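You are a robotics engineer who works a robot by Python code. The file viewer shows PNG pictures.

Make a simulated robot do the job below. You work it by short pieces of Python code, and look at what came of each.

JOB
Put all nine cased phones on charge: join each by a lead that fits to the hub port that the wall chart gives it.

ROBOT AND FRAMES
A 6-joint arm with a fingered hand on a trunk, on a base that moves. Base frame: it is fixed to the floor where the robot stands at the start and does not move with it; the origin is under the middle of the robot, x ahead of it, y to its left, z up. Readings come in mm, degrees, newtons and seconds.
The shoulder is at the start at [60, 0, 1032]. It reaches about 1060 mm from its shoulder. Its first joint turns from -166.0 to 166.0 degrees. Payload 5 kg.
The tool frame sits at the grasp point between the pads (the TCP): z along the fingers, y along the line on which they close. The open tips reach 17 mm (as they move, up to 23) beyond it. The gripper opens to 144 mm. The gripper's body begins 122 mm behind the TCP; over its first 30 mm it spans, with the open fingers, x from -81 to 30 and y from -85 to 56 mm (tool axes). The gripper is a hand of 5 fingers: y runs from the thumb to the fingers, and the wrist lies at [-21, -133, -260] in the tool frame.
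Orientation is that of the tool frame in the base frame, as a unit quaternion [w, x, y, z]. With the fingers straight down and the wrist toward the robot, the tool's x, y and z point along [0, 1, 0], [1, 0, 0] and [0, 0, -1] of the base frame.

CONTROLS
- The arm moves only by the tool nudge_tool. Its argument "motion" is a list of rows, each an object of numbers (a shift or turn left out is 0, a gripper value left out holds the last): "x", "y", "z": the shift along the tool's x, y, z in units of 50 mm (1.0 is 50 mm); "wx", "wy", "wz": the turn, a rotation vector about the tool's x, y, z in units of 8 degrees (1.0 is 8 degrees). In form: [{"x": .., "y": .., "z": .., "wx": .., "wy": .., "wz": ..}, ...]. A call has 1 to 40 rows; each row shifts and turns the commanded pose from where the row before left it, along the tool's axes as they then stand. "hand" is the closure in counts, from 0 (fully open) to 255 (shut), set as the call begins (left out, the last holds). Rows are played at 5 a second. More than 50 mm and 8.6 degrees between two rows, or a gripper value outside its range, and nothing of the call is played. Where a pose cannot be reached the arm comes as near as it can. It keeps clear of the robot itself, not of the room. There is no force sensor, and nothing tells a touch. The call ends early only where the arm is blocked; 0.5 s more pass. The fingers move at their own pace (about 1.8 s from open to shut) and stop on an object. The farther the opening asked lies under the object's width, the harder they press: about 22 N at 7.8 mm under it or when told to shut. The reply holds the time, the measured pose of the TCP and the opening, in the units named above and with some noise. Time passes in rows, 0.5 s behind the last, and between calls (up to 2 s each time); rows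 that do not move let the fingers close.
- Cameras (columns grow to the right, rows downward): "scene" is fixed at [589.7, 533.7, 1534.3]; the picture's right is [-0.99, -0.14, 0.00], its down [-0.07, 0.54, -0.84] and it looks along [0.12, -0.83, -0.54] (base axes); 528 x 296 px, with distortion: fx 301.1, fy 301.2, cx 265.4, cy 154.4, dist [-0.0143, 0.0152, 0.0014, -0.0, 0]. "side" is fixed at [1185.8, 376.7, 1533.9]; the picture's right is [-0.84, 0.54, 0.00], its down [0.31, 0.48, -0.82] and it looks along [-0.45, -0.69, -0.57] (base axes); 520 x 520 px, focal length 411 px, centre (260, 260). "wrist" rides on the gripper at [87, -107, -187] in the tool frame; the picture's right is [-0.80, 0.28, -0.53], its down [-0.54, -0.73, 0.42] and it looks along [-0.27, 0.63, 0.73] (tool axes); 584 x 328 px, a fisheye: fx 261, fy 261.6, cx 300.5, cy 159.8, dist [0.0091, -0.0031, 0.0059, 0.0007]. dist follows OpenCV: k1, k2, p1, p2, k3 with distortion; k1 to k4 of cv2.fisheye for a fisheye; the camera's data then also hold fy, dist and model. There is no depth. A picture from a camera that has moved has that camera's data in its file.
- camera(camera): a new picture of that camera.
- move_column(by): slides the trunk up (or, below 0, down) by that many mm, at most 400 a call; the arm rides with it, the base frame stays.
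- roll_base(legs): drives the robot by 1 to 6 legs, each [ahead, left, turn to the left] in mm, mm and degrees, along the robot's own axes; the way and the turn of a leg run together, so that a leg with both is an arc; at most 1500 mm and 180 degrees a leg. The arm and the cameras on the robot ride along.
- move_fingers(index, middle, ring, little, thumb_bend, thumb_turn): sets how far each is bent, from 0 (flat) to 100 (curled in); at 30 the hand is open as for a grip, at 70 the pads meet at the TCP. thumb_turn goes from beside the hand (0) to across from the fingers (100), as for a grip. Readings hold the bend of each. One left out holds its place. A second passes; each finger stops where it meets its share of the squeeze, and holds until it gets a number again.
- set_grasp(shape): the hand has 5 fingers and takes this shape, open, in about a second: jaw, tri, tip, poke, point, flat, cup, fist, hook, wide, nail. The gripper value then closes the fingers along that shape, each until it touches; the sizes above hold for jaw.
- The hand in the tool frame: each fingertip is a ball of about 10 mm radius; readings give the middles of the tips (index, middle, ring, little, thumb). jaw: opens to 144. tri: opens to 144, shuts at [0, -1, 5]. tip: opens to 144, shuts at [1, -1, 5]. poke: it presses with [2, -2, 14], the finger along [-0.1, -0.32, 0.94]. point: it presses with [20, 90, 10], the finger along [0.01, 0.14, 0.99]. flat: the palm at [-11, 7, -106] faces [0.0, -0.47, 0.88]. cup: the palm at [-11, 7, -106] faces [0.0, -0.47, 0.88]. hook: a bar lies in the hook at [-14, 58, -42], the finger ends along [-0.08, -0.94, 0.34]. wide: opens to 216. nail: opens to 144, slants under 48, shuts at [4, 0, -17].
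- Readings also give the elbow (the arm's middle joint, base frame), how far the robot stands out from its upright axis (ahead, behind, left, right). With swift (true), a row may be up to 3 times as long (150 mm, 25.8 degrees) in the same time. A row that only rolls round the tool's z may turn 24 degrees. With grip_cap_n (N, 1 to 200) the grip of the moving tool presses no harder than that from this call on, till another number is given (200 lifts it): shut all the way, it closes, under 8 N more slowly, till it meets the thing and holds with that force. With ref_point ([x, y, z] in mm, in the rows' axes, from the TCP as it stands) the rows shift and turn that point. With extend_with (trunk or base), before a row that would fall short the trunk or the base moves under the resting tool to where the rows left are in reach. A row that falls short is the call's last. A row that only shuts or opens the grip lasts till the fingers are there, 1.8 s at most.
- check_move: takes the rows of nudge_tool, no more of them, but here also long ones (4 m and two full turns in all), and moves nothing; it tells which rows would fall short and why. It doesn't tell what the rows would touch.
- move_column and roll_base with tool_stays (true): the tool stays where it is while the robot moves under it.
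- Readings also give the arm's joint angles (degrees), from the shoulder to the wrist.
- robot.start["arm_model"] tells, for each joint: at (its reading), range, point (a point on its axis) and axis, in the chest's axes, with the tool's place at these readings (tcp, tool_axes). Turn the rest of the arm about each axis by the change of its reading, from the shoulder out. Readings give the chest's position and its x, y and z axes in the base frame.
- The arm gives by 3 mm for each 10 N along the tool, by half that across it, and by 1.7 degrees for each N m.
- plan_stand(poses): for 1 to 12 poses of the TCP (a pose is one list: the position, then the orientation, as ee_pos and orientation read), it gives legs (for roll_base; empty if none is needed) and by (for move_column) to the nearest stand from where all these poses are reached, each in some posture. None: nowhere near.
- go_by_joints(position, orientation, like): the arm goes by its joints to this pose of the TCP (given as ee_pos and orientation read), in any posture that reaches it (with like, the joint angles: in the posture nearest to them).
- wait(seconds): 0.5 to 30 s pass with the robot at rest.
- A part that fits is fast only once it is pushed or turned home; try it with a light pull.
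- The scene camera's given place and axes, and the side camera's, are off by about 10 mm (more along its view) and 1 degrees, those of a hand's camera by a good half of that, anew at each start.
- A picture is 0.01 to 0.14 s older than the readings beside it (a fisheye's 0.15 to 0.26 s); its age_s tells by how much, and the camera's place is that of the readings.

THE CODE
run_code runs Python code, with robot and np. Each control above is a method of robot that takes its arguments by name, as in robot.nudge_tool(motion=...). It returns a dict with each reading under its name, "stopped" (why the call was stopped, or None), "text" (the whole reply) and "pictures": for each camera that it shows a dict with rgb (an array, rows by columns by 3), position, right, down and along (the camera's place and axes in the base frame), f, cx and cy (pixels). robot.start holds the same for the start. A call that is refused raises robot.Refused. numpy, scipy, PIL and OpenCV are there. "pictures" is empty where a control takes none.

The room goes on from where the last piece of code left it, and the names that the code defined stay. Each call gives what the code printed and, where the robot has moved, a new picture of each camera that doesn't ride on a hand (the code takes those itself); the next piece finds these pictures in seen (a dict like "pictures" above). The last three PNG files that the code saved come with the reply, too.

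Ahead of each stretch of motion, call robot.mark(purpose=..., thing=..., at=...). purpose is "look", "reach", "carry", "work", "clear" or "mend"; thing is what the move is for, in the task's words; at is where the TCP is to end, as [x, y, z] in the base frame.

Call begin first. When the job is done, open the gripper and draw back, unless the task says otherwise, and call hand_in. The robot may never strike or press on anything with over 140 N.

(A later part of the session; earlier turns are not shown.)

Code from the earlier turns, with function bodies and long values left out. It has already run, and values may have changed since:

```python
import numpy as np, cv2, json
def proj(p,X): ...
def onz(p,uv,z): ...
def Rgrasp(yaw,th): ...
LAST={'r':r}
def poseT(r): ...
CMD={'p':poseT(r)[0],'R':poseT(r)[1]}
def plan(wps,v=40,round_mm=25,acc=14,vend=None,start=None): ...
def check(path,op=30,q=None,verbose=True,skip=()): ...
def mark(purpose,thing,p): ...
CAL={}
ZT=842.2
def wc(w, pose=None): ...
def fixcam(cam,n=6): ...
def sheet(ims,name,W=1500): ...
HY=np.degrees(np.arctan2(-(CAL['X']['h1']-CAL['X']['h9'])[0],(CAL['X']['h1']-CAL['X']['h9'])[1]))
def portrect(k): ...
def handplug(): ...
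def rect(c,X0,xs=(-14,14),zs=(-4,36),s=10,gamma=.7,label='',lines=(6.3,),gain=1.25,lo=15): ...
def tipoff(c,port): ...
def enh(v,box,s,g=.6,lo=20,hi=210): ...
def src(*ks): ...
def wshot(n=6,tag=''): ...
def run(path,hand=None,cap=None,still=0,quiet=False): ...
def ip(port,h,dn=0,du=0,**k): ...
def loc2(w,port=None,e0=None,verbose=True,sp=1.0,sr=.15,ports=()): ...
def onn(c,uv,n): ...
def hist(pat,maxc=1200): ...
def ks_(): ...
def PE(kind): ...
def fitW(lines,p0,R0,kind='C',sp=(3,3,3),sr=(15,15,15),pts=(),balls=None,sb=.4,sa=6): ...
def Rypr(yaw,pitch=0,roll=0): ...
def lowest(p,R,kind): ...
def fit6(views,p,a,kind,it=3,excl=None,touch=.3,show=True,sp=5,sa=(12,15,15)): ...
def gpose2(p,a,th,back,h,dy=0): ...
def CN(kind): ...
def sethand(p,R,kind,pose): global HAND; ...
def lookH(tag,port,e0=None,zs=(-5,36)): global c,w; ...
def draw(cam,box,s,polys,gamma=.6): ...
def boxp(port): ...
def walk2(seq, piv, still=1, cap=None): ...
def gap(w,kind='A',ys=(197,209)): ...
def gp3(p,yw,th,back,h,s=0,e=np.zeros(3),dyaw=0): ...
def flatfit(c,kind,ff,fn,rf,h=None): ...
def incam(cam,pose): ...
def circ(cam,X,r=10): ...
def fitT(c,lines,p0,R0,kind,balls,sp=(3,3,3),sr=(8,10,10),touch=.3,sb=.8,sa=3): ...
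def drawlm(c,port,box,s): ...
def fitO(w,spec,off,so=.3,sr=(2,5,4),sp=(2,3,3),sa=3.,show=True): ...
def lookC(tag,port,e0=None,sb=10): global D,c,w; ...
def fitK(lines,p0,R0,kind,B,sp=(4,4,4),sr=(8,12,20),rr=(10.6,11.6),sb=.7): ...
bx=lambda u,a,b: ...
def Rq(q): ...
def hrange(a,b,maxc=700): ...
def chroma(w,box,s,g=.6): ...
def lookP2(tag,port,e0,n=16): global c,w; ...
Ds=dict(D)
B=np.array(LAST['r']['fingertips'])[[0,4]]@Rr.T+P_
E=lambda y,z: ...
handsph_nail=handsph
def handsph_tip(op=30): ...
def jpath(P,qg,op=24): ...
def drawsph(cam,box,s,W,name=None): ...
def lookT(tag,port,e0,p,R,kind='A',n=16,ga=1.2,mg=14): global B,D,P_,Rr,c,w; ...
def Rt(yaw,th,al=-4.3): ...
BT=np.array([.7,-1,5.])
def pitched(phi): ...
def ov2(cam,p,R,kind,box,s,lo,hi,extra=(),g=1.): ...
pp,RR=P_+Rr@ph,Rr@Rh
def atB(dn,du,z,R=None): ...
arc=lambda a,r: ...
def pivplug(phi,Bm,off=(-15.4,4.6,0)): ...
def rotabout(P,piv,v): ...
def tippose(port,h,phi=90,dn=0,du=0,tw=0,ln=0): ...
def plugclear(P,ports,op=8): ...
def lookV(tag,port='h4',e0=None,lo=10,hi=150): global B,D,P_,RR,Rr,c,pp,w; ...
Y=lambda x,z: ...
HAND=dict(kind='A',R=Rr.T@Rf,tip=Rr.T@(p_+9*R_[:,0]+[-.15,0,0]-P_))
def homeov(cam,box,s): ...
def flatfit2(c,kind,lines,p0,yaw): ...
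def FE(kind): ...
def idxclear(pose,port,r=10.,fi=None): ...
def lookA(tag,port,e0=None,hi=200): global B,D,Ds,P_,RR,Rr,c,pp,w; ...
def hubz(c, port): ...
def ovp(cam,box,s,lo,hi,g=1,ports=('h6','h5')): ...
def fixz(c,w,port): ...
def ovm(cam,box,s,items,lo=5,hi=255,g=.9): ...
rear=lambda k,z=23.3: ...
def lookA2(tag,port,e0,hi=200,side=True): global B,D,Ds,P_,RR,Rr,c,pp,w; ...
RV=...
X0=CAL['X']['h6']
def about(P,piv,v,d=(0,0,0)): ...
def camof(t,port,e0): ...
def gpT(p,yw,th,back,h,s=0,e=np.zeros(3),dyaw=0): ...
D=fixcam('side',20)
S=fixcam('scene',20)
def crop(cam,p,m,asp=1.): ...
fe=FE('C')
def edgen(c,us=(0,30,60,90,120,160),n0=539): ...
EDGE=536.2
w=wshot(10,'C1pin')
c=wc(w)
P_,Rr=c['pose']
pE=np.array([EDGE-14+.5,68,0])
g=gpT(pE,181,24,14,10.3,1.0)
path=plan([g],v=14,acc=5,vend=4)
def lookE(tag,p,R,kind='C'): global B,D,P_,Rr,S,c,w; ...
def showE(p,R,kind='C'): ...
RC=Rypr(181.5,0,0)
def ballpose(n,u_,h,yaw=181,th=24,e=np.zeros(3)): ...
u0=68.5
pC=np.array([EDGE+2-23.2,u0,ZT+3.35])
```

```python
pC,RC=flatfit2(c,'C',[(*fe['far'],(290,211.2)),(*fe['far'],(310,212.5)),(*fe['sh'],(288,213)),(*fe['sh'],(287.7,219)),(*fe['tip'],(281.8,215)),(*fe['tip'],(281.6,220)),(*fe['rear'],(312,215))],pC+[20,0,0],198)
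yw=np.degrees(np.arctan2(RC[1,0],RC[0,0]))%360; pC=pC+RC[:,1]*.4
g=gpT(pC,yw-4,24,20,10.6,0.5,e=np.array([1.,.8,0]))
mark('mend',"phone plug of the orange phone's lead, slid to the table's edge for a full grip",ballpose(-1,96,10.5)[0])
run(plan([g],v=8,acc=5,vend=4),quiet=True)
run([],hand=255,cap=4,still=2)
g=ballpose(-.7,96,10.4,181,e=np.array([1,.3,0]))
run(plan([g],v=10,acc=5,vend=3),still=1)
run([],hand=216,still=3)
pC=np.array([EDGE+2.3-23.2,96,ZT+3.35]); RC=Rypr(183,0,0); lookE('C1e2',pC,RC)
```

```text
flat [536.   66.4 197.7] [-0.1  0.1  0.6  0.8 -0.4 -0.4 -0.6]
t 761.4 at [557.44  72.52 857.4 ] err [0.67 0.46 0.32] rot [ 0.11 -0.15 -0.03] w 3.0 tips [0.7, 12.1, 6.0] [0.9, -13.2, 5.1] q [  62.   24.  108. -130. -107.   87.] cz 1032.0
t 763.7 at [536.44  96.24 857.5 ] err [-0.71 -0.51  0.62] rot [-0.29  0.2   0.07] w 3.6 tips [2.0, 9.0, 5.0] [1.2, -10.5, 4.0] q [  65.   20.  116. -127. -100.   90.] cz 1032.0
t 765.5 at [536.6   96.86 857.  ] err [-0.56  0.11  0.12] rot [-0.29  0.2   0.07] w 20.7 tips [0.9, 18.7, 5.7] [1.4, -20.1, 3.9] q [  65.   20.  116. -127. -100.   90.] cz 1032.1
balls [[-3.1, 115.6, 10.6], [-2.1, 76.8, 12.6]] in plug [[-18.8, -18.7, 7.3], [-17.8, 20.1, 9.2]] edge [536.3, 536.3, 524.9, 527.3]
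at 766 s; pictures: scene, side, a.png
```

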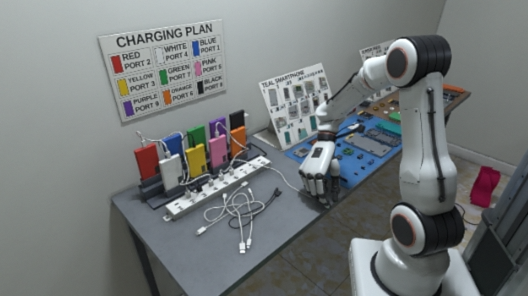

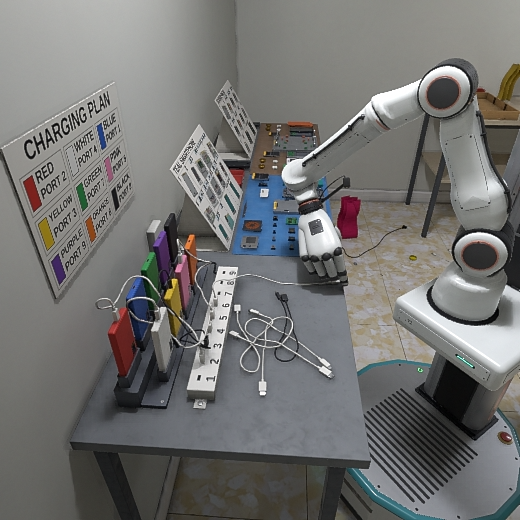

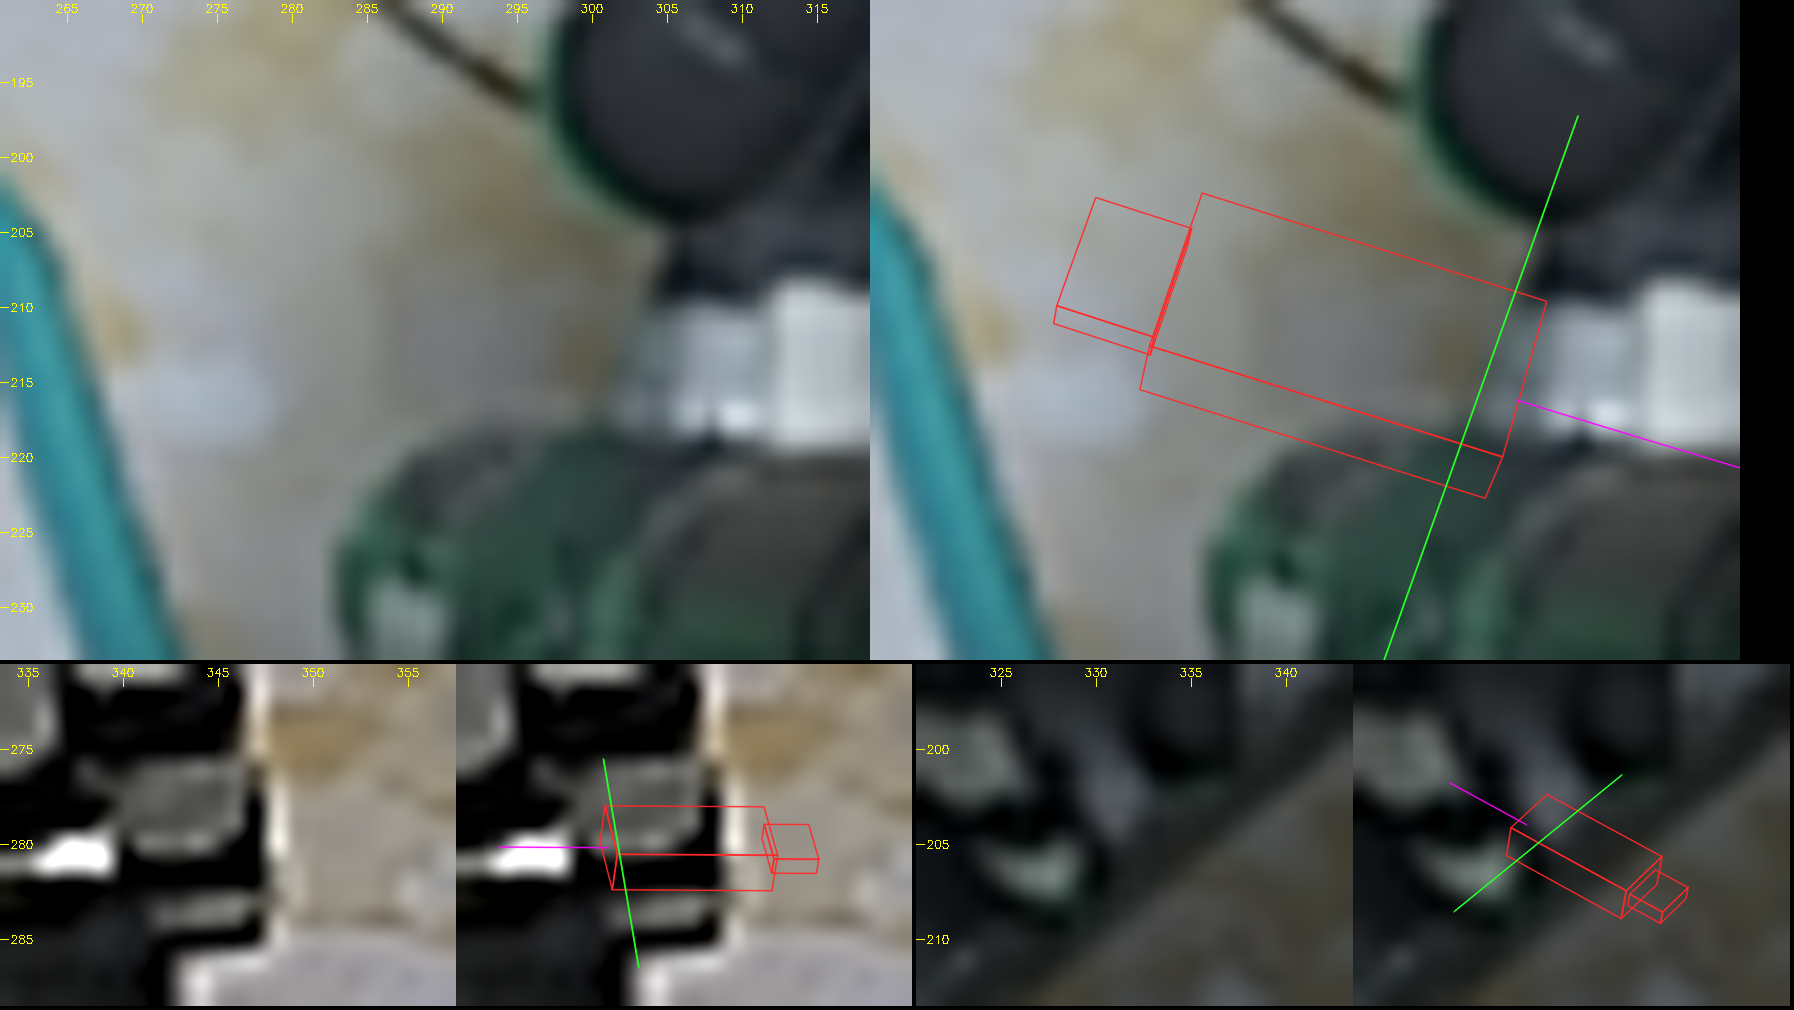

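```python
for uv in[(265.3,285.3),(272,287.5),(231,274.3),(245,270.5),(275,275.3),(300,274)]: print(uv,onz(D,uv,ZT+4).round(0))
sheet([enh(D,(195,245,355,330),10,g=.75,lo=10,hi=230),enh(S,(215,140,355,225),11,g=.75,lo=10,hi=215)],'b.png',1800)
pC=np.array([EDGE+8,98,ZT+3.35]); RC=Rypr(198,0,0); showE(pC,RC)
```

```text
(265.3, 285.3) [[748. 134. 846.]]
(272, 287.5) [[730. 143. 846.]]
(231, 274.3) [[847.  90. 846.]]
(245, 270.5) [[809.  70. 846.]]
(275, 275.3) [[723.  87. 846.]]
(300, 274) [[653.  77. 846.]]
at 766 s; pictures: b.png, a.png
```

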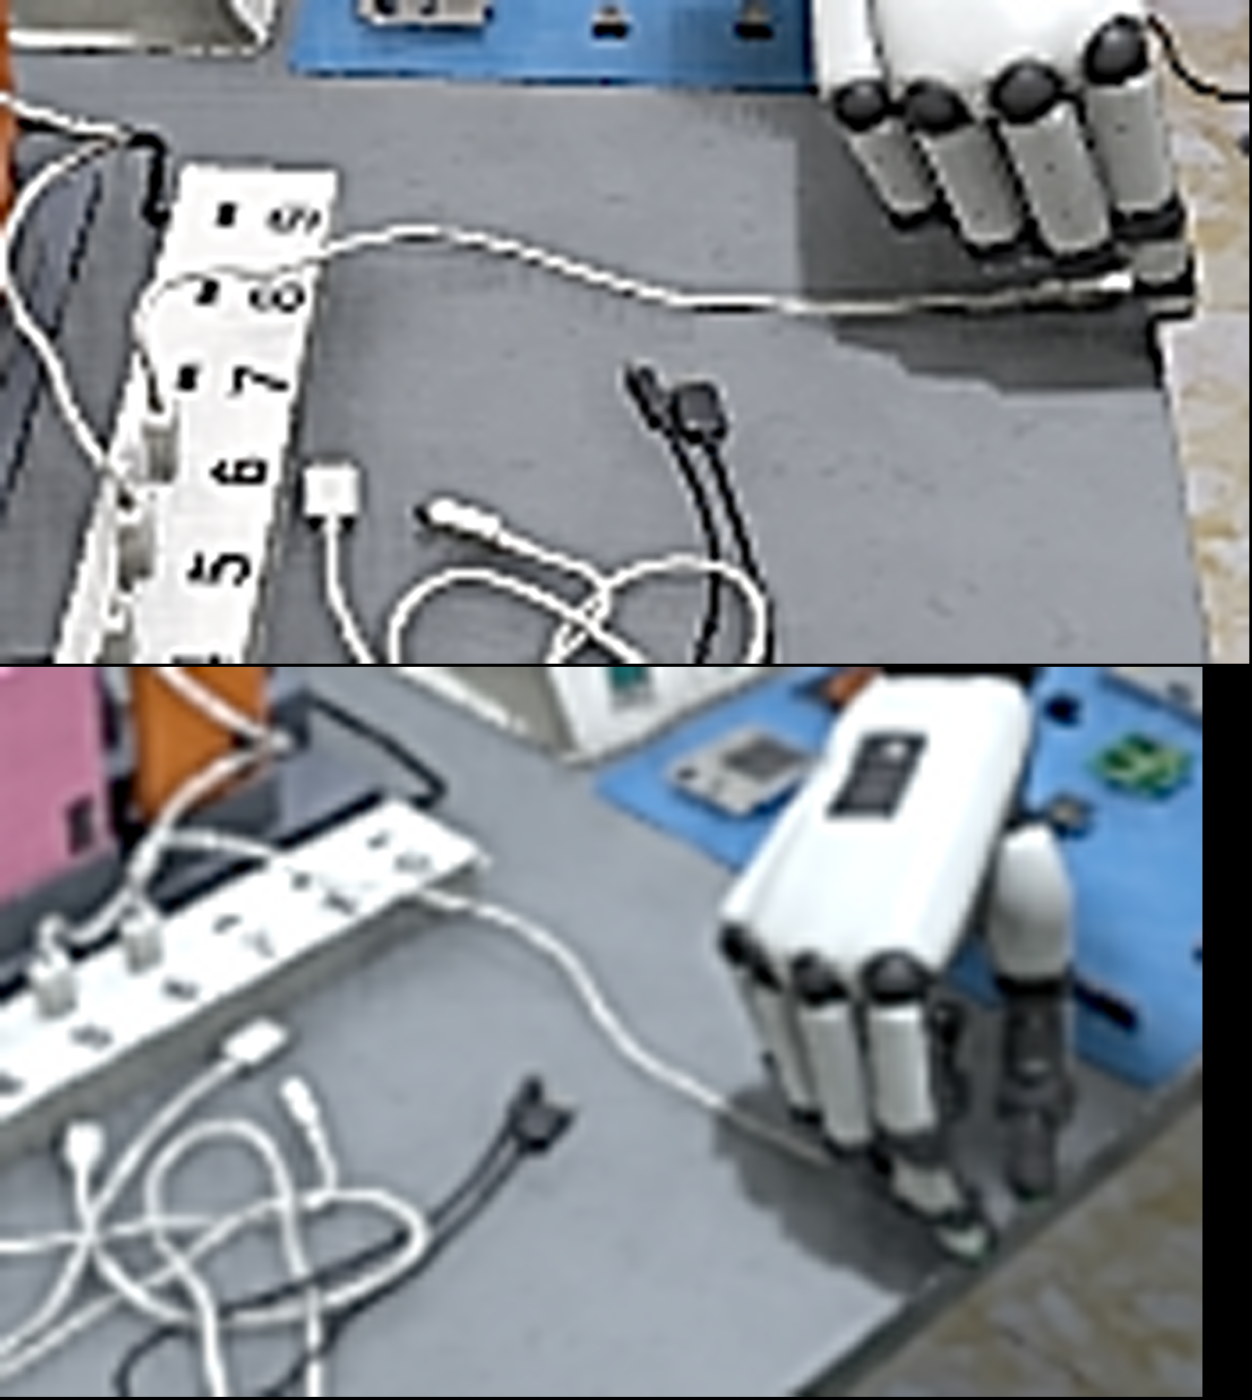

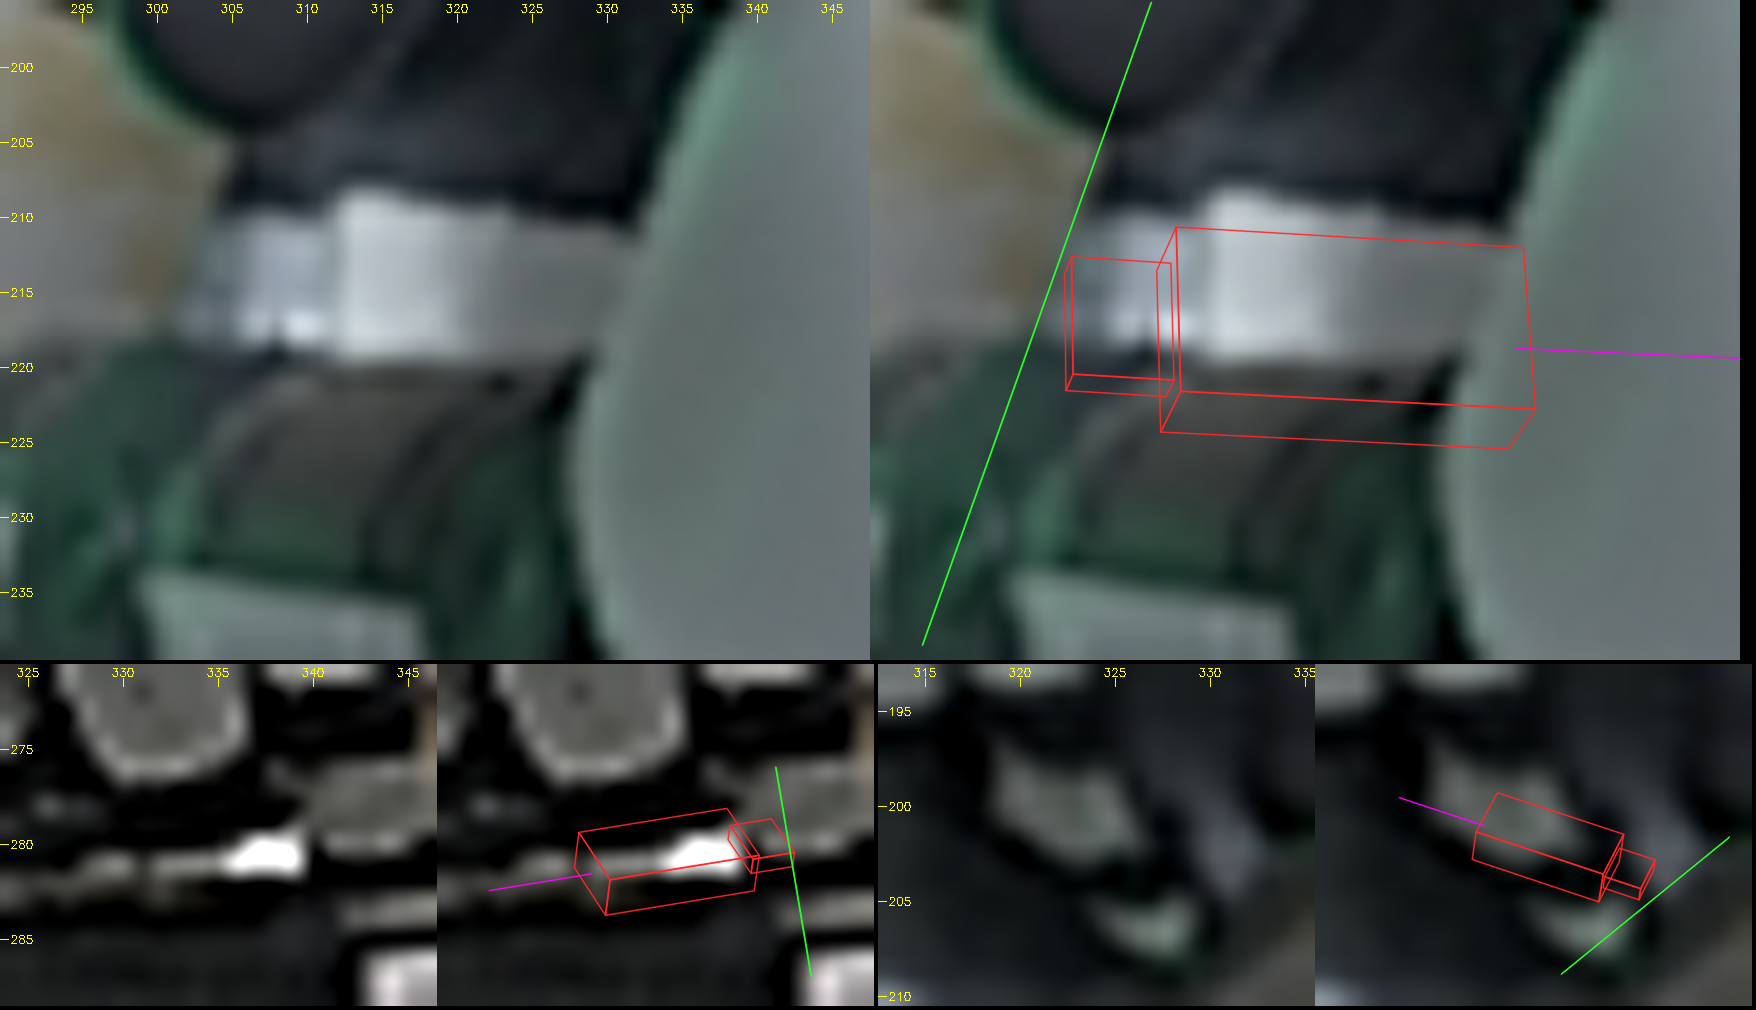

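```python
hist("'pink'",maxc=520)
```

```text
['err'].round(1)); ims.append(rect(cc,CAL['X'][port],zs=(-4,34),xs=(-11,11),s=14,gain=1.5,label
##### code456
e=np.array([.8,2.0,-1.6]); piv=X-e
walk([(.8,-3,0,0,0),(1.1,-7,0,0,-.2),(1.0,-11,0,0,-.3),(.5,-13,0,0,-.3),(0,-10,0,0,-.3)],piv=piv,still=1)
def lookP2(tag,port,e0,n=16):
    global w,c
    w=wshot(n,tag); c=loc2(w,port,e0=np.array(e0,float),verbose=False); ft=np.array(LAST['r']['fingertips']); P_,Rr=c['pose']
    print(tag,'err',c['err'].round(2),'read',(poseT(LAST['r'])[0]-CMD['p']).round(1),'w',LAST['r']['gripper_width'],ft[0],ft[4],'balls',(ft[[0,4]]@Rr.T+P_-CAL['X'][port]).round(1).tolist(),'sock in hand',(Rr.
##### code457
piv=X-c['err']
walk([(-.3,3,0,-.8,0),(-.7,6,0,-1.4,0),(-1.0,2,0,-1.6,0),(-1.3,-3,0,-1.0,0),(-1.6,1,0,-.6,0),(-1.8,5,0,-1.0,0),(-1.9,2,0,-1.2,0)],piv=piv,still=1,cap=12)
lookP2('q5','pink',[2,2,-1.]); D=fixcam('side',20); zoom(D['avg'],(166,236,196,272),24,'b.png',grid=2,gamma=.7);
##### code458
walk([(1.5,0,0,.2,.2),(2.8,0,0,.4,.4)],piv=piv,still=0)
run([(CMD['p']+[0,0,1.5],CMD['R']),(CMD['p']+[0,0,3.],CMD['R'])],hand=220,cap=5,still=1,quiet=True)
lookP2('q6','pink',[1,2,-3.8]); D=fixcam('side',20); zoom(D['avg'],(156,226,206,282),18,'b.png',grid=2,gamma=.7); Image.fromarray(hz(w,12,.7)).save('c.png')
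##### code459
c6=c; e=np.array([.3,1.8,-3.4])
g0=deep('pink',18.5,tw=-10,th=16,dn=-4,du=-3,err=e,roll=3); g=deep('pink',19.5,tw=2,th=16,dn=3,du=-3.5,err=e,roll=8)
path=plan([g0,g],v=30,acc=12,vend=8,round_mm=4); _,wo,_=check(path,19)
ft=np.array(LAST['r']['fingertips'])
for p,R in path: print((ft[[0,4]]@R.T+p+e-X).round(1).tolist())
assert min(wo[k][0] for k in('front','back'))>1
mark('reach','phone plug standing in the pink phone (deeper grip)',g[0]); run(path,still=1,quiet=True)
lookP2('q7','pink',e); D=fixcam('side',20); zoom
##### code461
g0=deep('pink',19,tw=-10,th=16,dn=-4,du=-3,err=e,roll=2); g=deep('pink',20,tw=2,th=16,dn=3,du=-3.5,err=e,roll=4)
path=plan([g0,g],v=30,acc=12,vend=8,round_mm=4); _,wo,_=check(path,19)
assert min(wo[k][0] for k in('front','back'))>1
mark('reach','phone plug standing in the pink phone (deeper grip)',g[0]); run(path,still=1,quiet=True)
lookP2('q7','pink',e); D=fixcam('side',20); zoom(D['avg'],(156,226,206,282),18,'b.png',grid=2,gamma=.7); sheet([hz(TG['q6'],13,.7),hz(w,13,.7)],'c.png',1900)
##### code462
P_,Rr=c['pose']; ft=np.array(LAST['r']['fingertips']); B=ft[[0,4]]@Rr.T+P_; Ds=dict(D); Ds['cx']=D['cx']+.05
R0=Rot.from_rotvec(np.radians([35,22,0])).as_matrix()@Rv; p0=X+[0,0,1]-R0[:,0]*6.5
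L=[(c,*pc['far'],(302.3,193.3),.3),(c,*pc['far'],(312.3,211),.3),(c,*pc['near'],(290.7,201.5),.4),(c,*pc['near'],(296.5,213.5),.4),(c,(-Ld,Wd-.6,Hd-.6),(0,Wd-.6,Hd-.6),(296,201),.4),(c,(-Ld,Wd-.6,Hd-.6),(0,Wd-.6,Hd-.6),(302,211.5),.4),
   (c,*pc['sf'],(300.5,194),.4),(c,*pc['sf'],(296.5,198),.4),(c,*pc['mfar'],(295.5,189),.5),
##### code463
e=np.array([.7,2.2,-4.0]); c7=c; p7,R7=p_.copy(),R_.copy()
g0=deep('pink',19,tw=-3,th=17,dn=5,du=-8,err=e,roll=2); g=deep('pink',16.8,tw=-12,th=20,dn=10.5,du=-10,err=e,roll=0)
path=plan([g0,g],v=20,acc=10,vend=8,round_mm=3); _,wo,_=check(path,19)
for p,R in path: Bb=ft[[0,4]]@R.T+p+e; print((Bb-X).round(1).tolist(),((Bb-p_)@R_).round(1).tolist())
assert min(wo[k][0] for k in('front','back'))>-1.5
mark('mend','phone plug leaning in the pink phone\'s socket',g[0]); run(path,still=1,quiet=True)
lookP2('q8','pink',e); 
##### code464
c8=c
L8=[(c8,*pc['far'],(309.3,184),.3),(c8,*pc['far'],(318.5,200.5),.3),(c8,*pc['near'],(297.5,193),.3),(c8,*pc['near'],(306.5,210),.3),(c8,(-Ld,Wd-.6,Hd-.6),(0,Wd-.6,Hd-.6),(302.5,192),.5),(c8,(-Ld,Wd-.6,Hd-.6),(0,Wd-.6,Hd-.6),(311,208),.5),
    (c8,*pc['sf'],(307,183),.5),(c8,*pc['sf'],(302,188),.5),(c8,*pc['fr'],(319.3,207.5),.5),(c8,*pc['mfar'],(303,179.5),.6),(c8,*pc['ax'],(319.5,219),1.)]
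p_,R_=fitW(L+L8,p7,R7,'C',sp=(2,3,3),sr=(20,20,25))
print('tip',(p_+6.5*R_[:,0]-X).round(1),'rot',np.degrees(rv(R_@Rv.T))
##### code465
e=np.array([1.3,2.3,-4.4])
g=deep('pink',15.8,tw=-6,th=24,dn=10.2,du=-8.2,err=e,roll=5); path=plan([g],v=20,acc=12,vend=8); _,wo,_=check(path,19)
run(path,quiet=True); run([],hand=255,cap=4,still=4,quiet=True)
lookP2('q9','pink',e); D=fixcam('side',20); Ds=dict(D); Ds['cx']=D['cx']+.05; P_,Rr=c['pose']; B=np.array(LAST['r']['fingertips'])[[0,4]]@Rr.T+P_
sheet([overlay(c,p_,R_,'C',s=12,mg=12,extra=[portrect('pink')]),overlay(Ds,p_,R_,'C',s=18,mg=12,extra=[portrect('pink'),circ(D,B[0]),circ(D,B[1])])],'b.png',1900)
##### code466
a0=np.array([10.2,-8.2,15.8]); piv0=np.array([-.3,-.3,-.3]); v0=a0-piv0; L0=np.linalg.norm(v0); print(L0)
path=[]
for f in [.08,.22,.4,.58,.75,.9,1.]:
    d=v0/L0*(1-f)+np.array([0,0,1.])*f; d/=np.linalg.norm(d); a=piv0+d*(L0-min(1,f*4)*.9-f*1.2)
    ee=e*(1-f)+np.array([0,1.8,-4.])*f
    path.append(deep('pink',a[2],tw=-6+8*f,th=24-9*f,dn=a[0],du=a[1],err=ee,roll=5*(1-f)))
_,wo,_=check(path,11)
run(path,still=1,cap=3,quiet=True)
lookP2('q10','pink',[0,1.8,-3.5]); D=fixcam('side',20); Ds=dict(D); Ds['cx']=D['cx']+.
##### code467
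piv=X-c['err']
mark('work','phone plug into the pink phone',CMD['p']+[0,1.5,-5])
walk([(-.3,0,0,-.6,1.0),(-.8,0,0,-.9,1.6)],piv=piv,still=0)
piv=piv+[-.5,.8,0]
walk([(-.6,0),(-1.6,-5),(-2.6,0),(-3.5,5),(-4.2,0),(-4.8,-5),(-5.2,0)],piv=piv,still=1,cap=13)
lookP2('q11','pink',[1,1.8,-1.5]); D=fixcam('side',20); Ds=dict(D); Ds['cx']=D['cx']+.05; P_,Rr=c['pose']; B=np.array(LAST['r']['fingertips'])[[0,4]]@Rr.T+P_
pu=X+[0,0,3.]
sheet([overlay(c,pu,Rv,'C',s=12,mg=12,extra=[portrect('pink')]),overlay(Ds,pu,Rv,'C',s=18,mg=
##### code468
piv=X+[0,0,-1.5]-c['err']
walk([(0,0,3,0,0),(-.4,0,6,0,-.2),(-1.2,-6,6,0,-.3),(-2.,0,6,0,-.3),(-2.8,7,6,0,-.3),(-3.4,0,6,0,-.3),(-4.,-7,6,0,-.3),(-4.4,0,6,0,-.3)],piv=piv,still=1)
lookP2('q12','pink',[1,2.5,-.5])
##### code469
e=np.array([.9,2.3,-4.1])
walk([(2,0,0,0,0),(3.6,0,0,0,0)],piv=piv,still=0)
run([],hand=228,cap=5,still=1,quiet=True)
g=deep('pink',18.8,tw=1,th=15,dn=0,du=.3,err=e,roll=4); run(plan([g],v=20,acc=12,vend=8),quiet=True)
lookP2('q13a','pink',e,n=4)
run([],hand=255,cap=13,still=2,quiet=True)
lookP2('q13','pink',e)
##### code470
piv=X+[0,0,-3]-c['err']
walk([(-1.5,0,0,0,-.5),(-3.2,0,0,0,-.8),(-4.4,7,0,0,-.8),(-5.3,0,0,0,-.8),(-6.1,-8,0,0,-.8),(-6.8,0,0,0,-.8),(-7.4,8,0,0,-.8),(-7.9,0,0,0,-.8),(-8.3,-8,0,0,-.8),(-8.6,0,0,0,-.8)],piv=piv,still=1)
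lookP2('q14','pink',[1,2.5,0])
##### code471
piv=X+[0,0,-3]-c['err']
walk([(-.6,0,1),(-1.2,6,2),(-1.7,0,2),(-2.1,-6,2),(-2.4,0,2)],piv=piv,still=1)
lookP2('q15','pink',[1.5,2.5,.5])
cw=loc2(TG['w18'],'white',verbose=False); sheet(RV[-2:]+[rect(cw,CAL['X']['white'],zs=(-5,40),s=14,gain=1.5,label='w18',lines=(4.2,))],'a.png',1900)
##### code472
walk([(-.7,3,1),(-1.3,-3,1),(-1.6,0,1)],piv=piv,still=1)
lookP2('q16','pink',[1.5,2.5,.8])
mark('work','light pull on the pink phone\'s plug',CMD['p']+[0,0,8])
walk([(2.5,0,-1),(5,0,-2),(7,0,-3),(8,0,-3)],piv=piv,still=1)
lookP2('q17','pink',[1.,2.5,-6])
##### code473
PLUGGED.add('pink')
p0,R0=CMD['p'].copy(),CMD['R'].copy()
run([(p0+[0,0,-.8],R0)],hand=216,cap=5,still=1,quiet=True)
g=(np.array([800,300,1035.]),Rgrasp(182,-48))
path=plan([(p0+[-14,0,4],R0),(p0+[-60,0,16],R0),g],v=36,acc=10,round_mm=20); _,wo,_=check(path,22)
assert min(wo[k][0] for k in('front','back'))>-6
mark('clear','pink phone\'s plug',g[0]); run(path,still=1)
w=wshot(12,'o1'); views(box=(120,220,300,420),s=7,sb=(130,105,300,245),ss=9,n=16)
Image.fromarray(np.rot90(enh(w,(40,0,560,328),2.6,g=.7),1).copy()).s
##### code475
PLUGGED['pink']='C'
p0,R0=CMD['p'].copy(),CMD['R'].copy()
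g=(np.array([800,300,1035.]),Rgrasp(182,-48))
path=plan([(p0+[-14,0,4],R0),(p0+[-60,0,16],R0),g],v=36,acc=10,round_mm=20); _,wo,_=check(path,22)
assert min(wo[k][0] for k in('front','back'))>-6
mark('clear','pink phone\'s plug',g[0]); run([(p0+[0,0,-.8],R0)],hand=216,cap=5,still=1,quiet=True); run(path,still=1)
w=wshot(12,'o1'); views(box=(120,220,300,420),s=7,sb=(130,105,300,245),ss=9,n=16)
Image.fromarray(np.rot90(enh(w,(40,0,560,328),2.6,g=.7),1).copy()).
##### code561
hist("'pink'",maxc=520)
at 766 s; pictures: none, as the robot has not moved
```

```python
pC,RC=flatfit2(c,'C',[(*fe['far'],(313,208.0)),(*fe['far'],(322,209.1)),(*fe['far'],(331,210.3)),(*fe['sh'],(312,210)),(*fe['sh'],(312,217)),(*fe['tip'],(305.6,212)),(*fe['tip'],(305.3,217))],pC,197)
yw=np.degrees(np.arctan2(RC[1,0],RC[0,0]))%360; pC=pC+RC[:,1]*.4
gq=gpT(pC,yw-1,23,15,26,.5)
mark('reach',"phone plug of the orange phone's lead",gp3(pC,yw-1,23,15,9,1)[0])
run(plan([(CMD['p']+[4,1,9],CMD['R']),gq],v=16,acc=8,round_mm=4),quiet=True)
r=robot.set_grasp(shape='nail'); LAST['r']=r; handsph=handsph_nail
run([],hand=219,cap=200,still=4,quiet=False)
g=gp3(pC,yw-1,23,15,17,1)
run(plan([g],v=12,acc=6,vend=4),still=1)
lookE('C1n0',pC,RC)
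```

```text
flat [545.1 102.1 194.5] [ 0.1  0.  -0.1  0.5  0.3 -0.4 -0.4]
t 771.5 at [562.48 108.44 872.5 ] err [ 0.5   1.12 -0.03] rot [-0.17  0.03  0.02] w 19.6 tips [3.7, 20.8, -15.5] [3.0, -21.8, -18.0] q [  58.   21.  110. -128. -106.   90.] cz 1032.0
t 772.6 at [555.35 105.26 841.7 ] err [-0.63 -0.11 -0.6 ] rot [-0.13  0.2  -0.02] w 19.4 tips [3.7, 20.8, -15.5] [3.0, -21.8, -18.0] q [  59.   24.  112. -130. -101.   86.] cz 1032.0
balls [[16.7, 126.7, 16.1], [28.2, 85.7, 18.1]] in plug [[-13.7, -22.3, 12.7], [-14.6, 20.4, 14.7]] edge [536.1, 536.3, 536.1, 549.5]
at 773 s; pictures: scene, side, a.png
```

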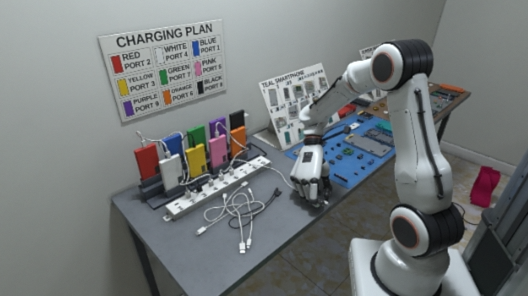

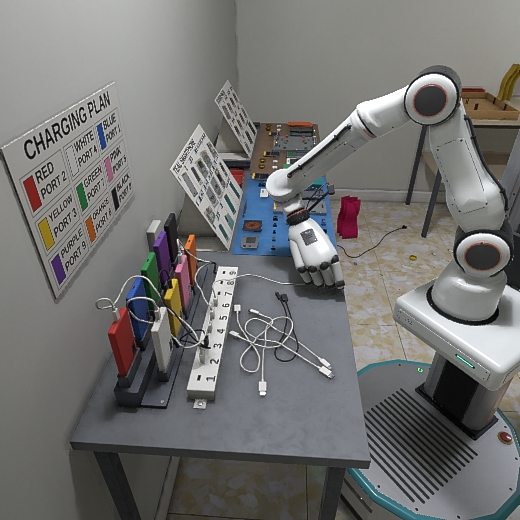

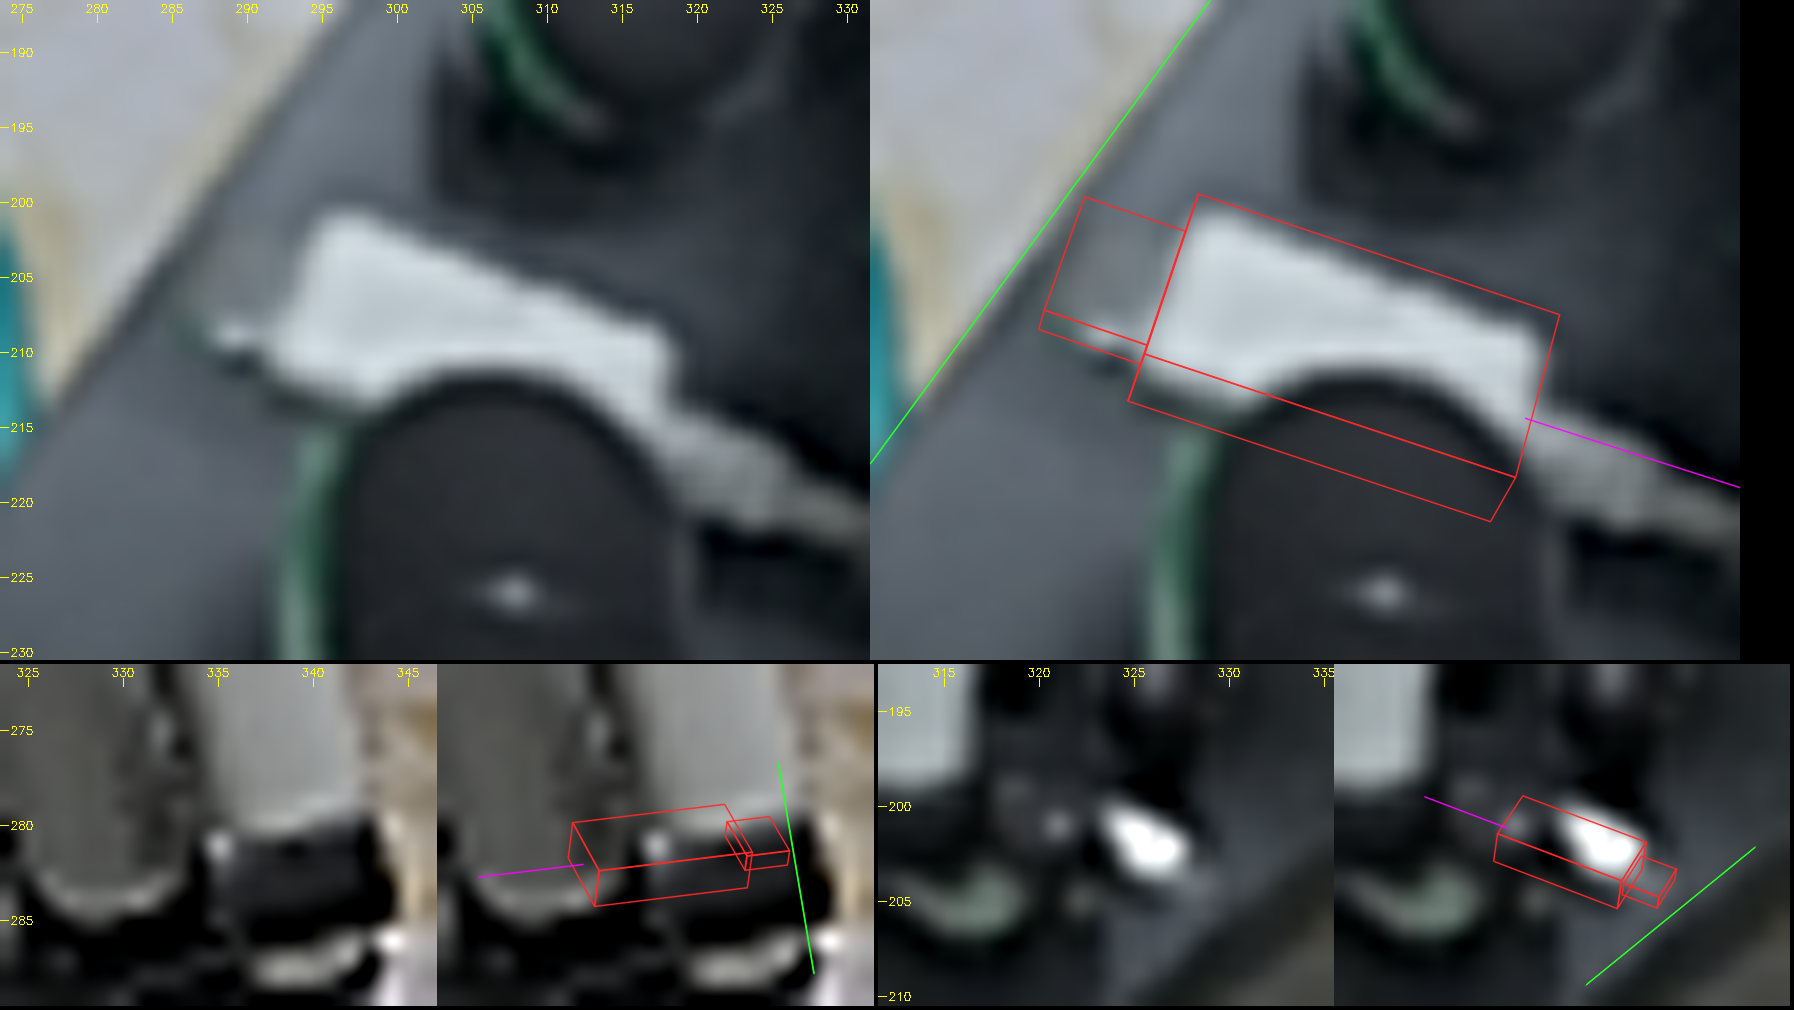

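```python
run([gp3(pC,yw-1,23,15.5,12,0),gp3(pC,yw-1,23,15.5,8.5,0),gp3(pC,yw-1,23,15.5,7.3,0)],still=1)
run([],hand=255,cap=5,still=3)
lookE('C1n1',pC,RC)
```

```text
t 773.5 at [556.24 103.93 833.1 ] err [-0.46 -0.58  0.5 ] rot [-0.1   0.09 -0.14] w 20.2 tips [3.7, 20.8, -15.5] [3.0, -21.8, -18.0] q [  59.   25.  112. -131. -100.   85.] cz 1032.1
t 774.6 at [557.47 104.62 834.  ] err [0.78 0.11 1.4 ] rot [-0.17  0.03  0.02] w 9.2 tips [4.5, 13.7, -15.5] [4.4, -16.0, -18.5] q [  59.   25.  112. -131. -100.   85.] cz 1032.0
balls [[18.7, 118.2, 7.8], [26.9, 89.6, 10.5]] in plug [[-13.5, -13.5, 4.4], [-14.3, 16.2, 7.2]] edge [536.9, 536.9, 536.7, 522.3]
at 775 s; pictures: scene, side, a.png
```

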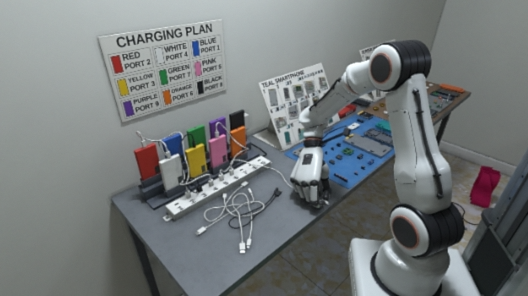

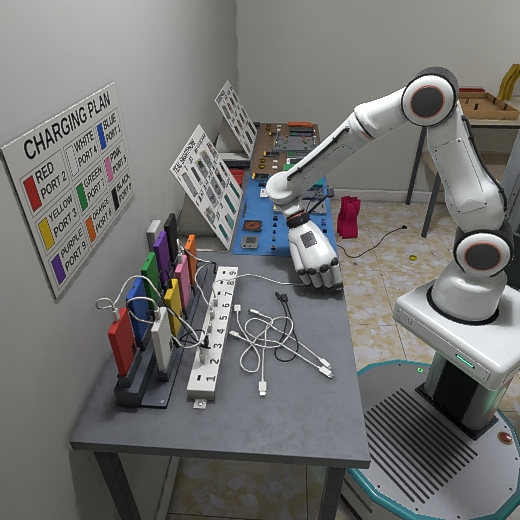

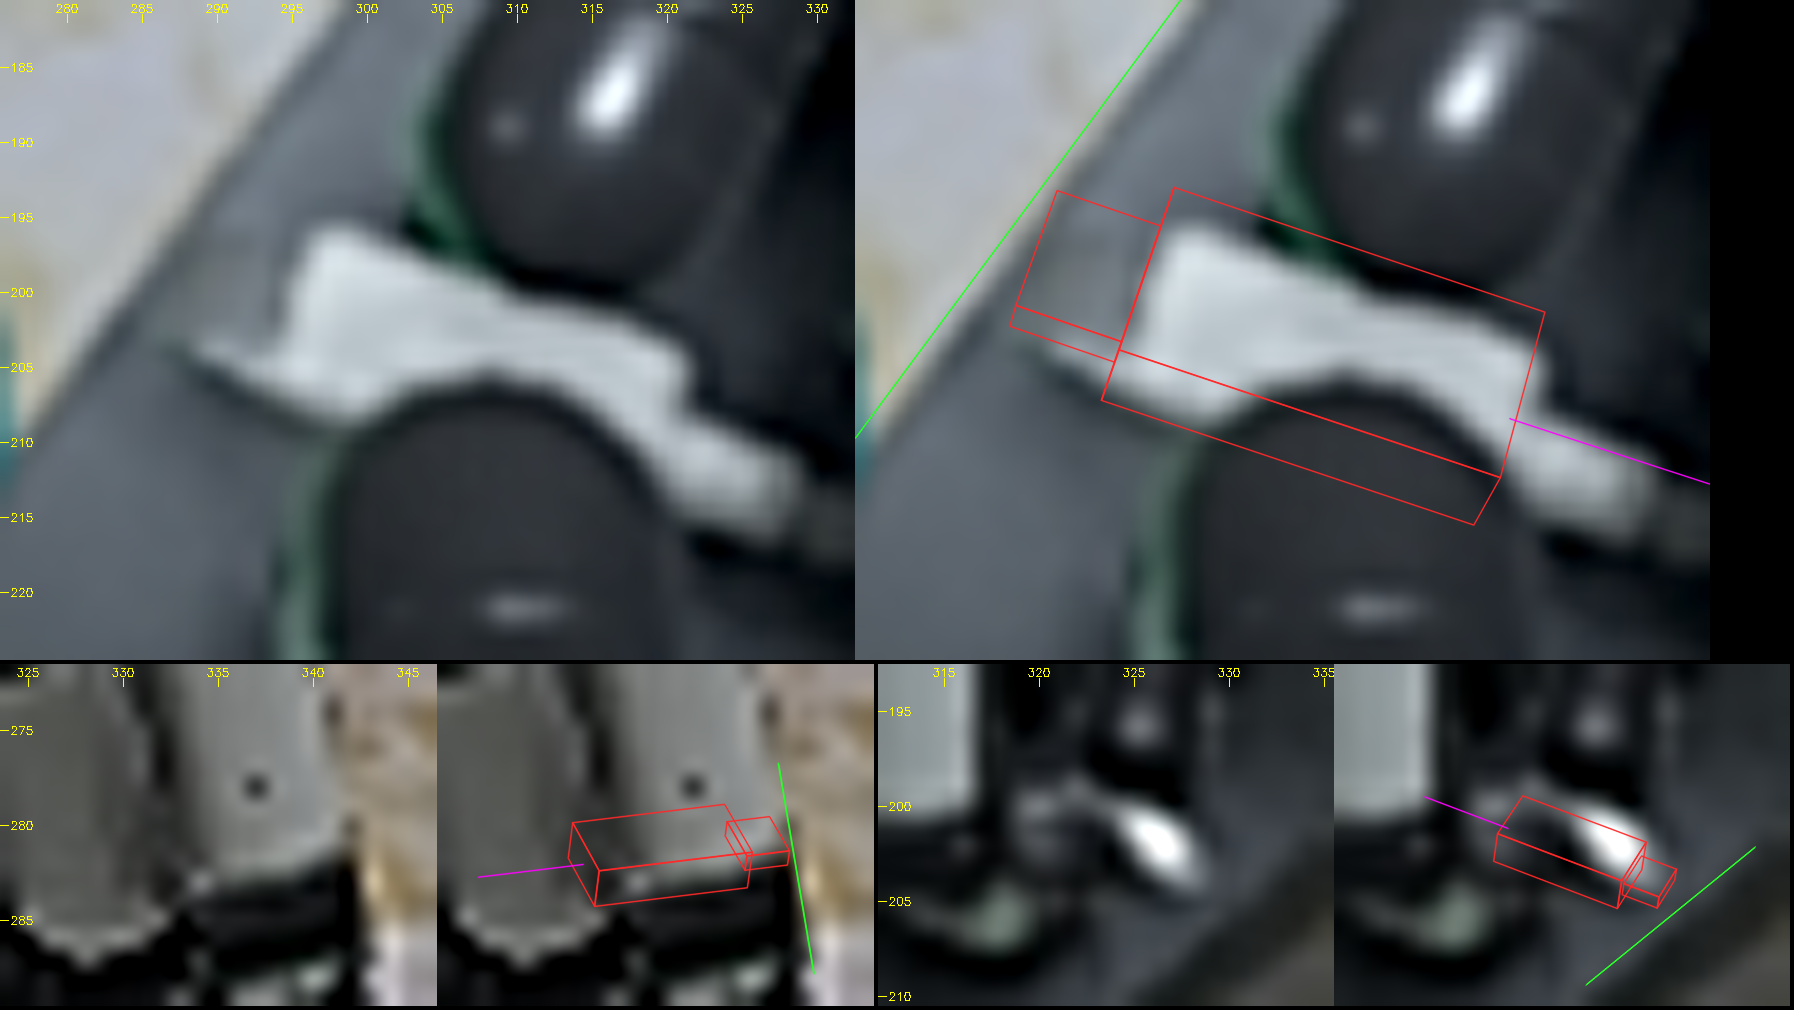

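```python
pS,RS=flatfit2(c,'C',[(*fe['far'],(298,195.3)),(*fe['far'],(305,198)),(*fe['far'],(320,202.8)),(*fe['sh'],(296.2,197)),(*fe['sh'],(294.2,204)),(*fe['rear'],(321.8,205)),(*fe['ax'],(325,212.6)),(*fe['mnear'],(289,204))],pC,yw)
sethand(pS,RS,'C',c['pose']); HT0=dict(HAND)
ERR=np.array([.4,1.8,1.3]); print(CAL['X']['orange'],HY)
g=ip('orange',6,tw=-10)
p0=CMD['p']; wp=[(p0+[6,0,30],CMD['R']),(np.array([730,115,970.]),Rgrasp(192,-15)),(np.array([835,135,1050.]),Rgrasp(182,-52)),ip('orange',30,dn=-14,tw=-8),g]
path=plan(wp,v=36,acc=9,vend=5,round_mm=30); e_,wo,qs=check(path,10)
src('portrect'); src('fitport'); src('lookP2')
```

```text
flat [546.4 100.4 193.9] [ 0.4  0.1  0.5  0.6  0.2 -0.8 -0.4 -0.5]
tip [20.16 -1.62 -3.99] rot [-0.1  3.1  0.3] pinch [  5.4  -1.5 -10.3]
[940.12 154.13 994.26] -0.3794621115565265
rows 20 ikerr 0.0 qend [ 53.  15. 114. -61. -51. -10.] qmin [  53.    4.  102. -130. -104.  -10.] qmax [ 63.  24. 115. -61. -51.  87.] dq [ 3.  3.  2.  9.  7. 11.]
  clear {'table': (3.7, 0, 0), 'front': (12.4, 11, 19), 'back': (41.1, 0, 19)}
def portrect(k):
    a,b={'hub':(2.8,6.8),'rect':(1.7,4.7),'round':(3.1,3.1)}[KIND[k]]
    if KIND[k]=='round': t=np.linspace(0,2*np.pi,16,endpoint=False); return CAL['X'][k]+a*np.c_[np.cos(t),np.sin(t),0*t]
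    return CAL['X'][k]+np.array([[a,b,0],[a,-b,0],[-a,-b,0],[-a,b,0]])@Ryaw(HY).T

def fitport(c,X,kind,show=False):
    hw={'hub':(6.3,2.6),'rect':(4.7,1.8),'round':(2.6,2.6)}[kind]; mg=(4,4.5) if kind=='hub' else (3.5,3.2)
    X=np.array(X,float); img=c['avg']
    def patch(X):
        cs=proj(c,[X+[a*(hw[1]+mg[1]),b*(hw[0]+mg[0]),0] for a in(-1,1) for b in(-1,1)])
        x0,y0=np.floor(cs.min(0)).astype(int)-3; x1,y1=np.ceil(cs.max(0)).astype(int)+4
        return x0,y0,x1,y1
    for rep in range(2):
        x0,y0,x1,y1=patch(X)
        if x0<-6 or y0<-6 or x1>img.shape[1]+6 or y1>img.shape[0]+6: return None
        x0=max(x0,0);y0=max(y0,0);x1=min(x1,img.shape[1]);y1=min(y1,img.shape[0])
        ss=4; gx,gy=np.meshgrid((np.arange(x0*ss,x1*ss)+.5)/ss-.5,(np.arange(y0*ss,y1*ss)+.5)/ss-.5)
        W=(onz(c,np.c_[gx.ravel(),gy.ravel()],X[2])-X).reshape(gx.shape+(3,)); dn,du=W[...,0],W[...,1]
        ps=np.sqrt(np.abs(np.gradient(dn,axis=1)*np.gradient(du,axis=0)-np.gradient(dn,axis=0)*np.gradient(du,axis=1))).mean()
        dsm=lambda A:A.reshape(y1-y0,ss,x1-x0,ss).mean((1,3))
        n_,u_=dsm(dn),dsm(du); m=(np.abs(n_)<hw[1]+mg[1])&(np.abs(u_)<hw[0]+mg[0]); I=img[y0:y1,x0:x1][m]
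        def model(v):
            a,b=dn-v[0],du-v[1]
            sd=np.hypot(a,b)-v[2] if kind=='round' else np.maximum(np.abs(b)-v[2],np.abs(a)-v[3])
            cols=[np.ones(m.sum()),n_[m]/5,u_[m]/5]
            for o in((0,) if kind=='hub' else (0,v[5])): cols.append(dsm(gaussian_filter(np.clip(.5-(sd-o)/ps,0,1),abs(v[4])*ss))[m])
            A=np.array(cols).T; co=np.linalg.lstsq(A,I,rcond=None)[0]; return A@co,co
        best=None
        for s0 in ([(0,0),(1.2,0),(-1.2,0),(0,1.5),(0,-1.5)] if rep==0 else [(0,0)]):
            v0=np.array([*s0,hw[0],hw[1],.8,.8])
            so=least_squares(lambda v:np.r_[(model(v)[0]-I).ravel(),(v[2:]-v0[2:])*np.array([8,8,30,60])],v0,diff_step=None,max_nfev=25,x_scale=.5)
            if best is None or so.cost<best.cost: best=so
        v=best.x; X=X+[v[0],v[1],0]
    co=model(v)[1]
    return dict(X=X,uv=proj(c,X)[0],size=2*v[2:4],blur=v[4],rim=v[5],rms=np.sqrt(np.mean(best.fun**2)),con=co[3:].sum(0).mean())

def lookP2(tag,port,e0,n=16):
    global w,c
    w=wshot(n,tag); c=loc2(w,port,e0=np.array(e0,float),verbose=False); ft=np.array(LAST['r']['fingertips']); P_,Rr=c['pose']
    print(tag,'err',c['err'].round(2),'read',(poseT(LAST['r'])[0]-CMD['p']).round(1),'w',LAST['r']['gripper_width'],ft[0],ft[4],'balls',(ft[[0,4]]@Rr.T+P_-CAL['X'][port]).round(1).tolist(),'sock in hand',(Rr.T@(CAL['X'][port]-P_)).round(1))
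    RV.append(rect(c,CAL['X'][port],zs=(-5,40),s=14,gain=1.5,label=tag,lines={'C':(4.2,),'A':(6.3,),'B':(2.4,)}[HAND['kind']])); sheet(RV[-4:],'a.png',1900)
at 775 s; pictures: none, as the robot has not moved
```

```python
mark('carry',"phone plug to the orange phone's socket",ip('orange',0,tw=-10)[0])
run(path,still=1)
def lookQ(tag,port,e0,fit=None,n=20,hi=210):
    global w,c,D,P_,Rr,B,pp,RR,Ds,X0
    w=wshot(n,tag); c=loc2(w,port,e0=np.array(e0,float),verbose=False); P_,Rr=c['pose']; f=np.array(LAST['r']['fingertips']); B=f[[0,4]]@Rr.T+P_; X0=CAL['X'][port]; D=Ds=fixcam('side',24); k=HAND['kind']
    print(tag,'err',c['err'].round(2),'sd',c['sd'].round(2),'read',(poseT(LAST['r'])[0]-CMD['p']).round(1),'w',LAST['r']['gripper_width'],f[0],f[4],'balls',(B-X0).round(1).tolist(),'pitch',np.degrees(np.arcsin(-Rr[2,2])).round(1),'yaw',np.degrees(np.arctan2(-Rr[0,1],Rr[1,1])).round(1)); tipoff(c,port)
    ph,Rh=handplug(); pp,RR=P_+Rr@ph,Rr@Rh
    RV.append(rect(c,X0,zs=(-4,38),xs=(-12,12),s=14,gain=1.6,lo=20,gamma=.85,label=tag,lines={'C':(4.2,),'A':(6.3,),'B':(2.4,)}[k])); showQ(pp,RR,port,hi)
def showQ(p,R,port,hi=210):
    k=HAND['kind']; X0=CAL['X'][port]; u,v=proj(D,X0)[0].astype(int)
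    sheet([ov2(c,p,R,k,crop(c,p-R[:,0]*5,19,1.55),16,15,hi,[portrect(port)],g=.8),ov2(D,p,R,k,(u-11,v-22,u+11,v+6),21,10,245,[portrect(port)],g=.9)]+RV[-3:],'a.png',1960)
RV=[]; lookQ('o0','orange',ERR)
```

```text
t 779.3 at [ 950.42  152.33 1016.7 ] err [-0.96  0.6   0.75] rot [ 0.12  0.   -0.11] w 5.4 tips [5.3, 12.2, -16.0] [3.4, -14.9, -18.4] q [ 53.  14. 115. -61. -51. -10.] cz 1032.0
o0 err [-0.2   1.18  1.15] sd [0.32 0.15 0.22] read [-1.   0.6  0.7] w 5.4 [  5.3  12.2 -16. ] [  3.4 -14.9 -18.4] balls [[-3.2, 13.8, 24.4], [-9.6, -12.6, 26.9]] pitch 23.2 yaw -10.6
tip-socket [-0.62 -0.57  5.87] lat -0.33 along -0.78 plug rot [  0.1   0.1 -10.1]
at 779 s; pictures: scene, side, a.png
```

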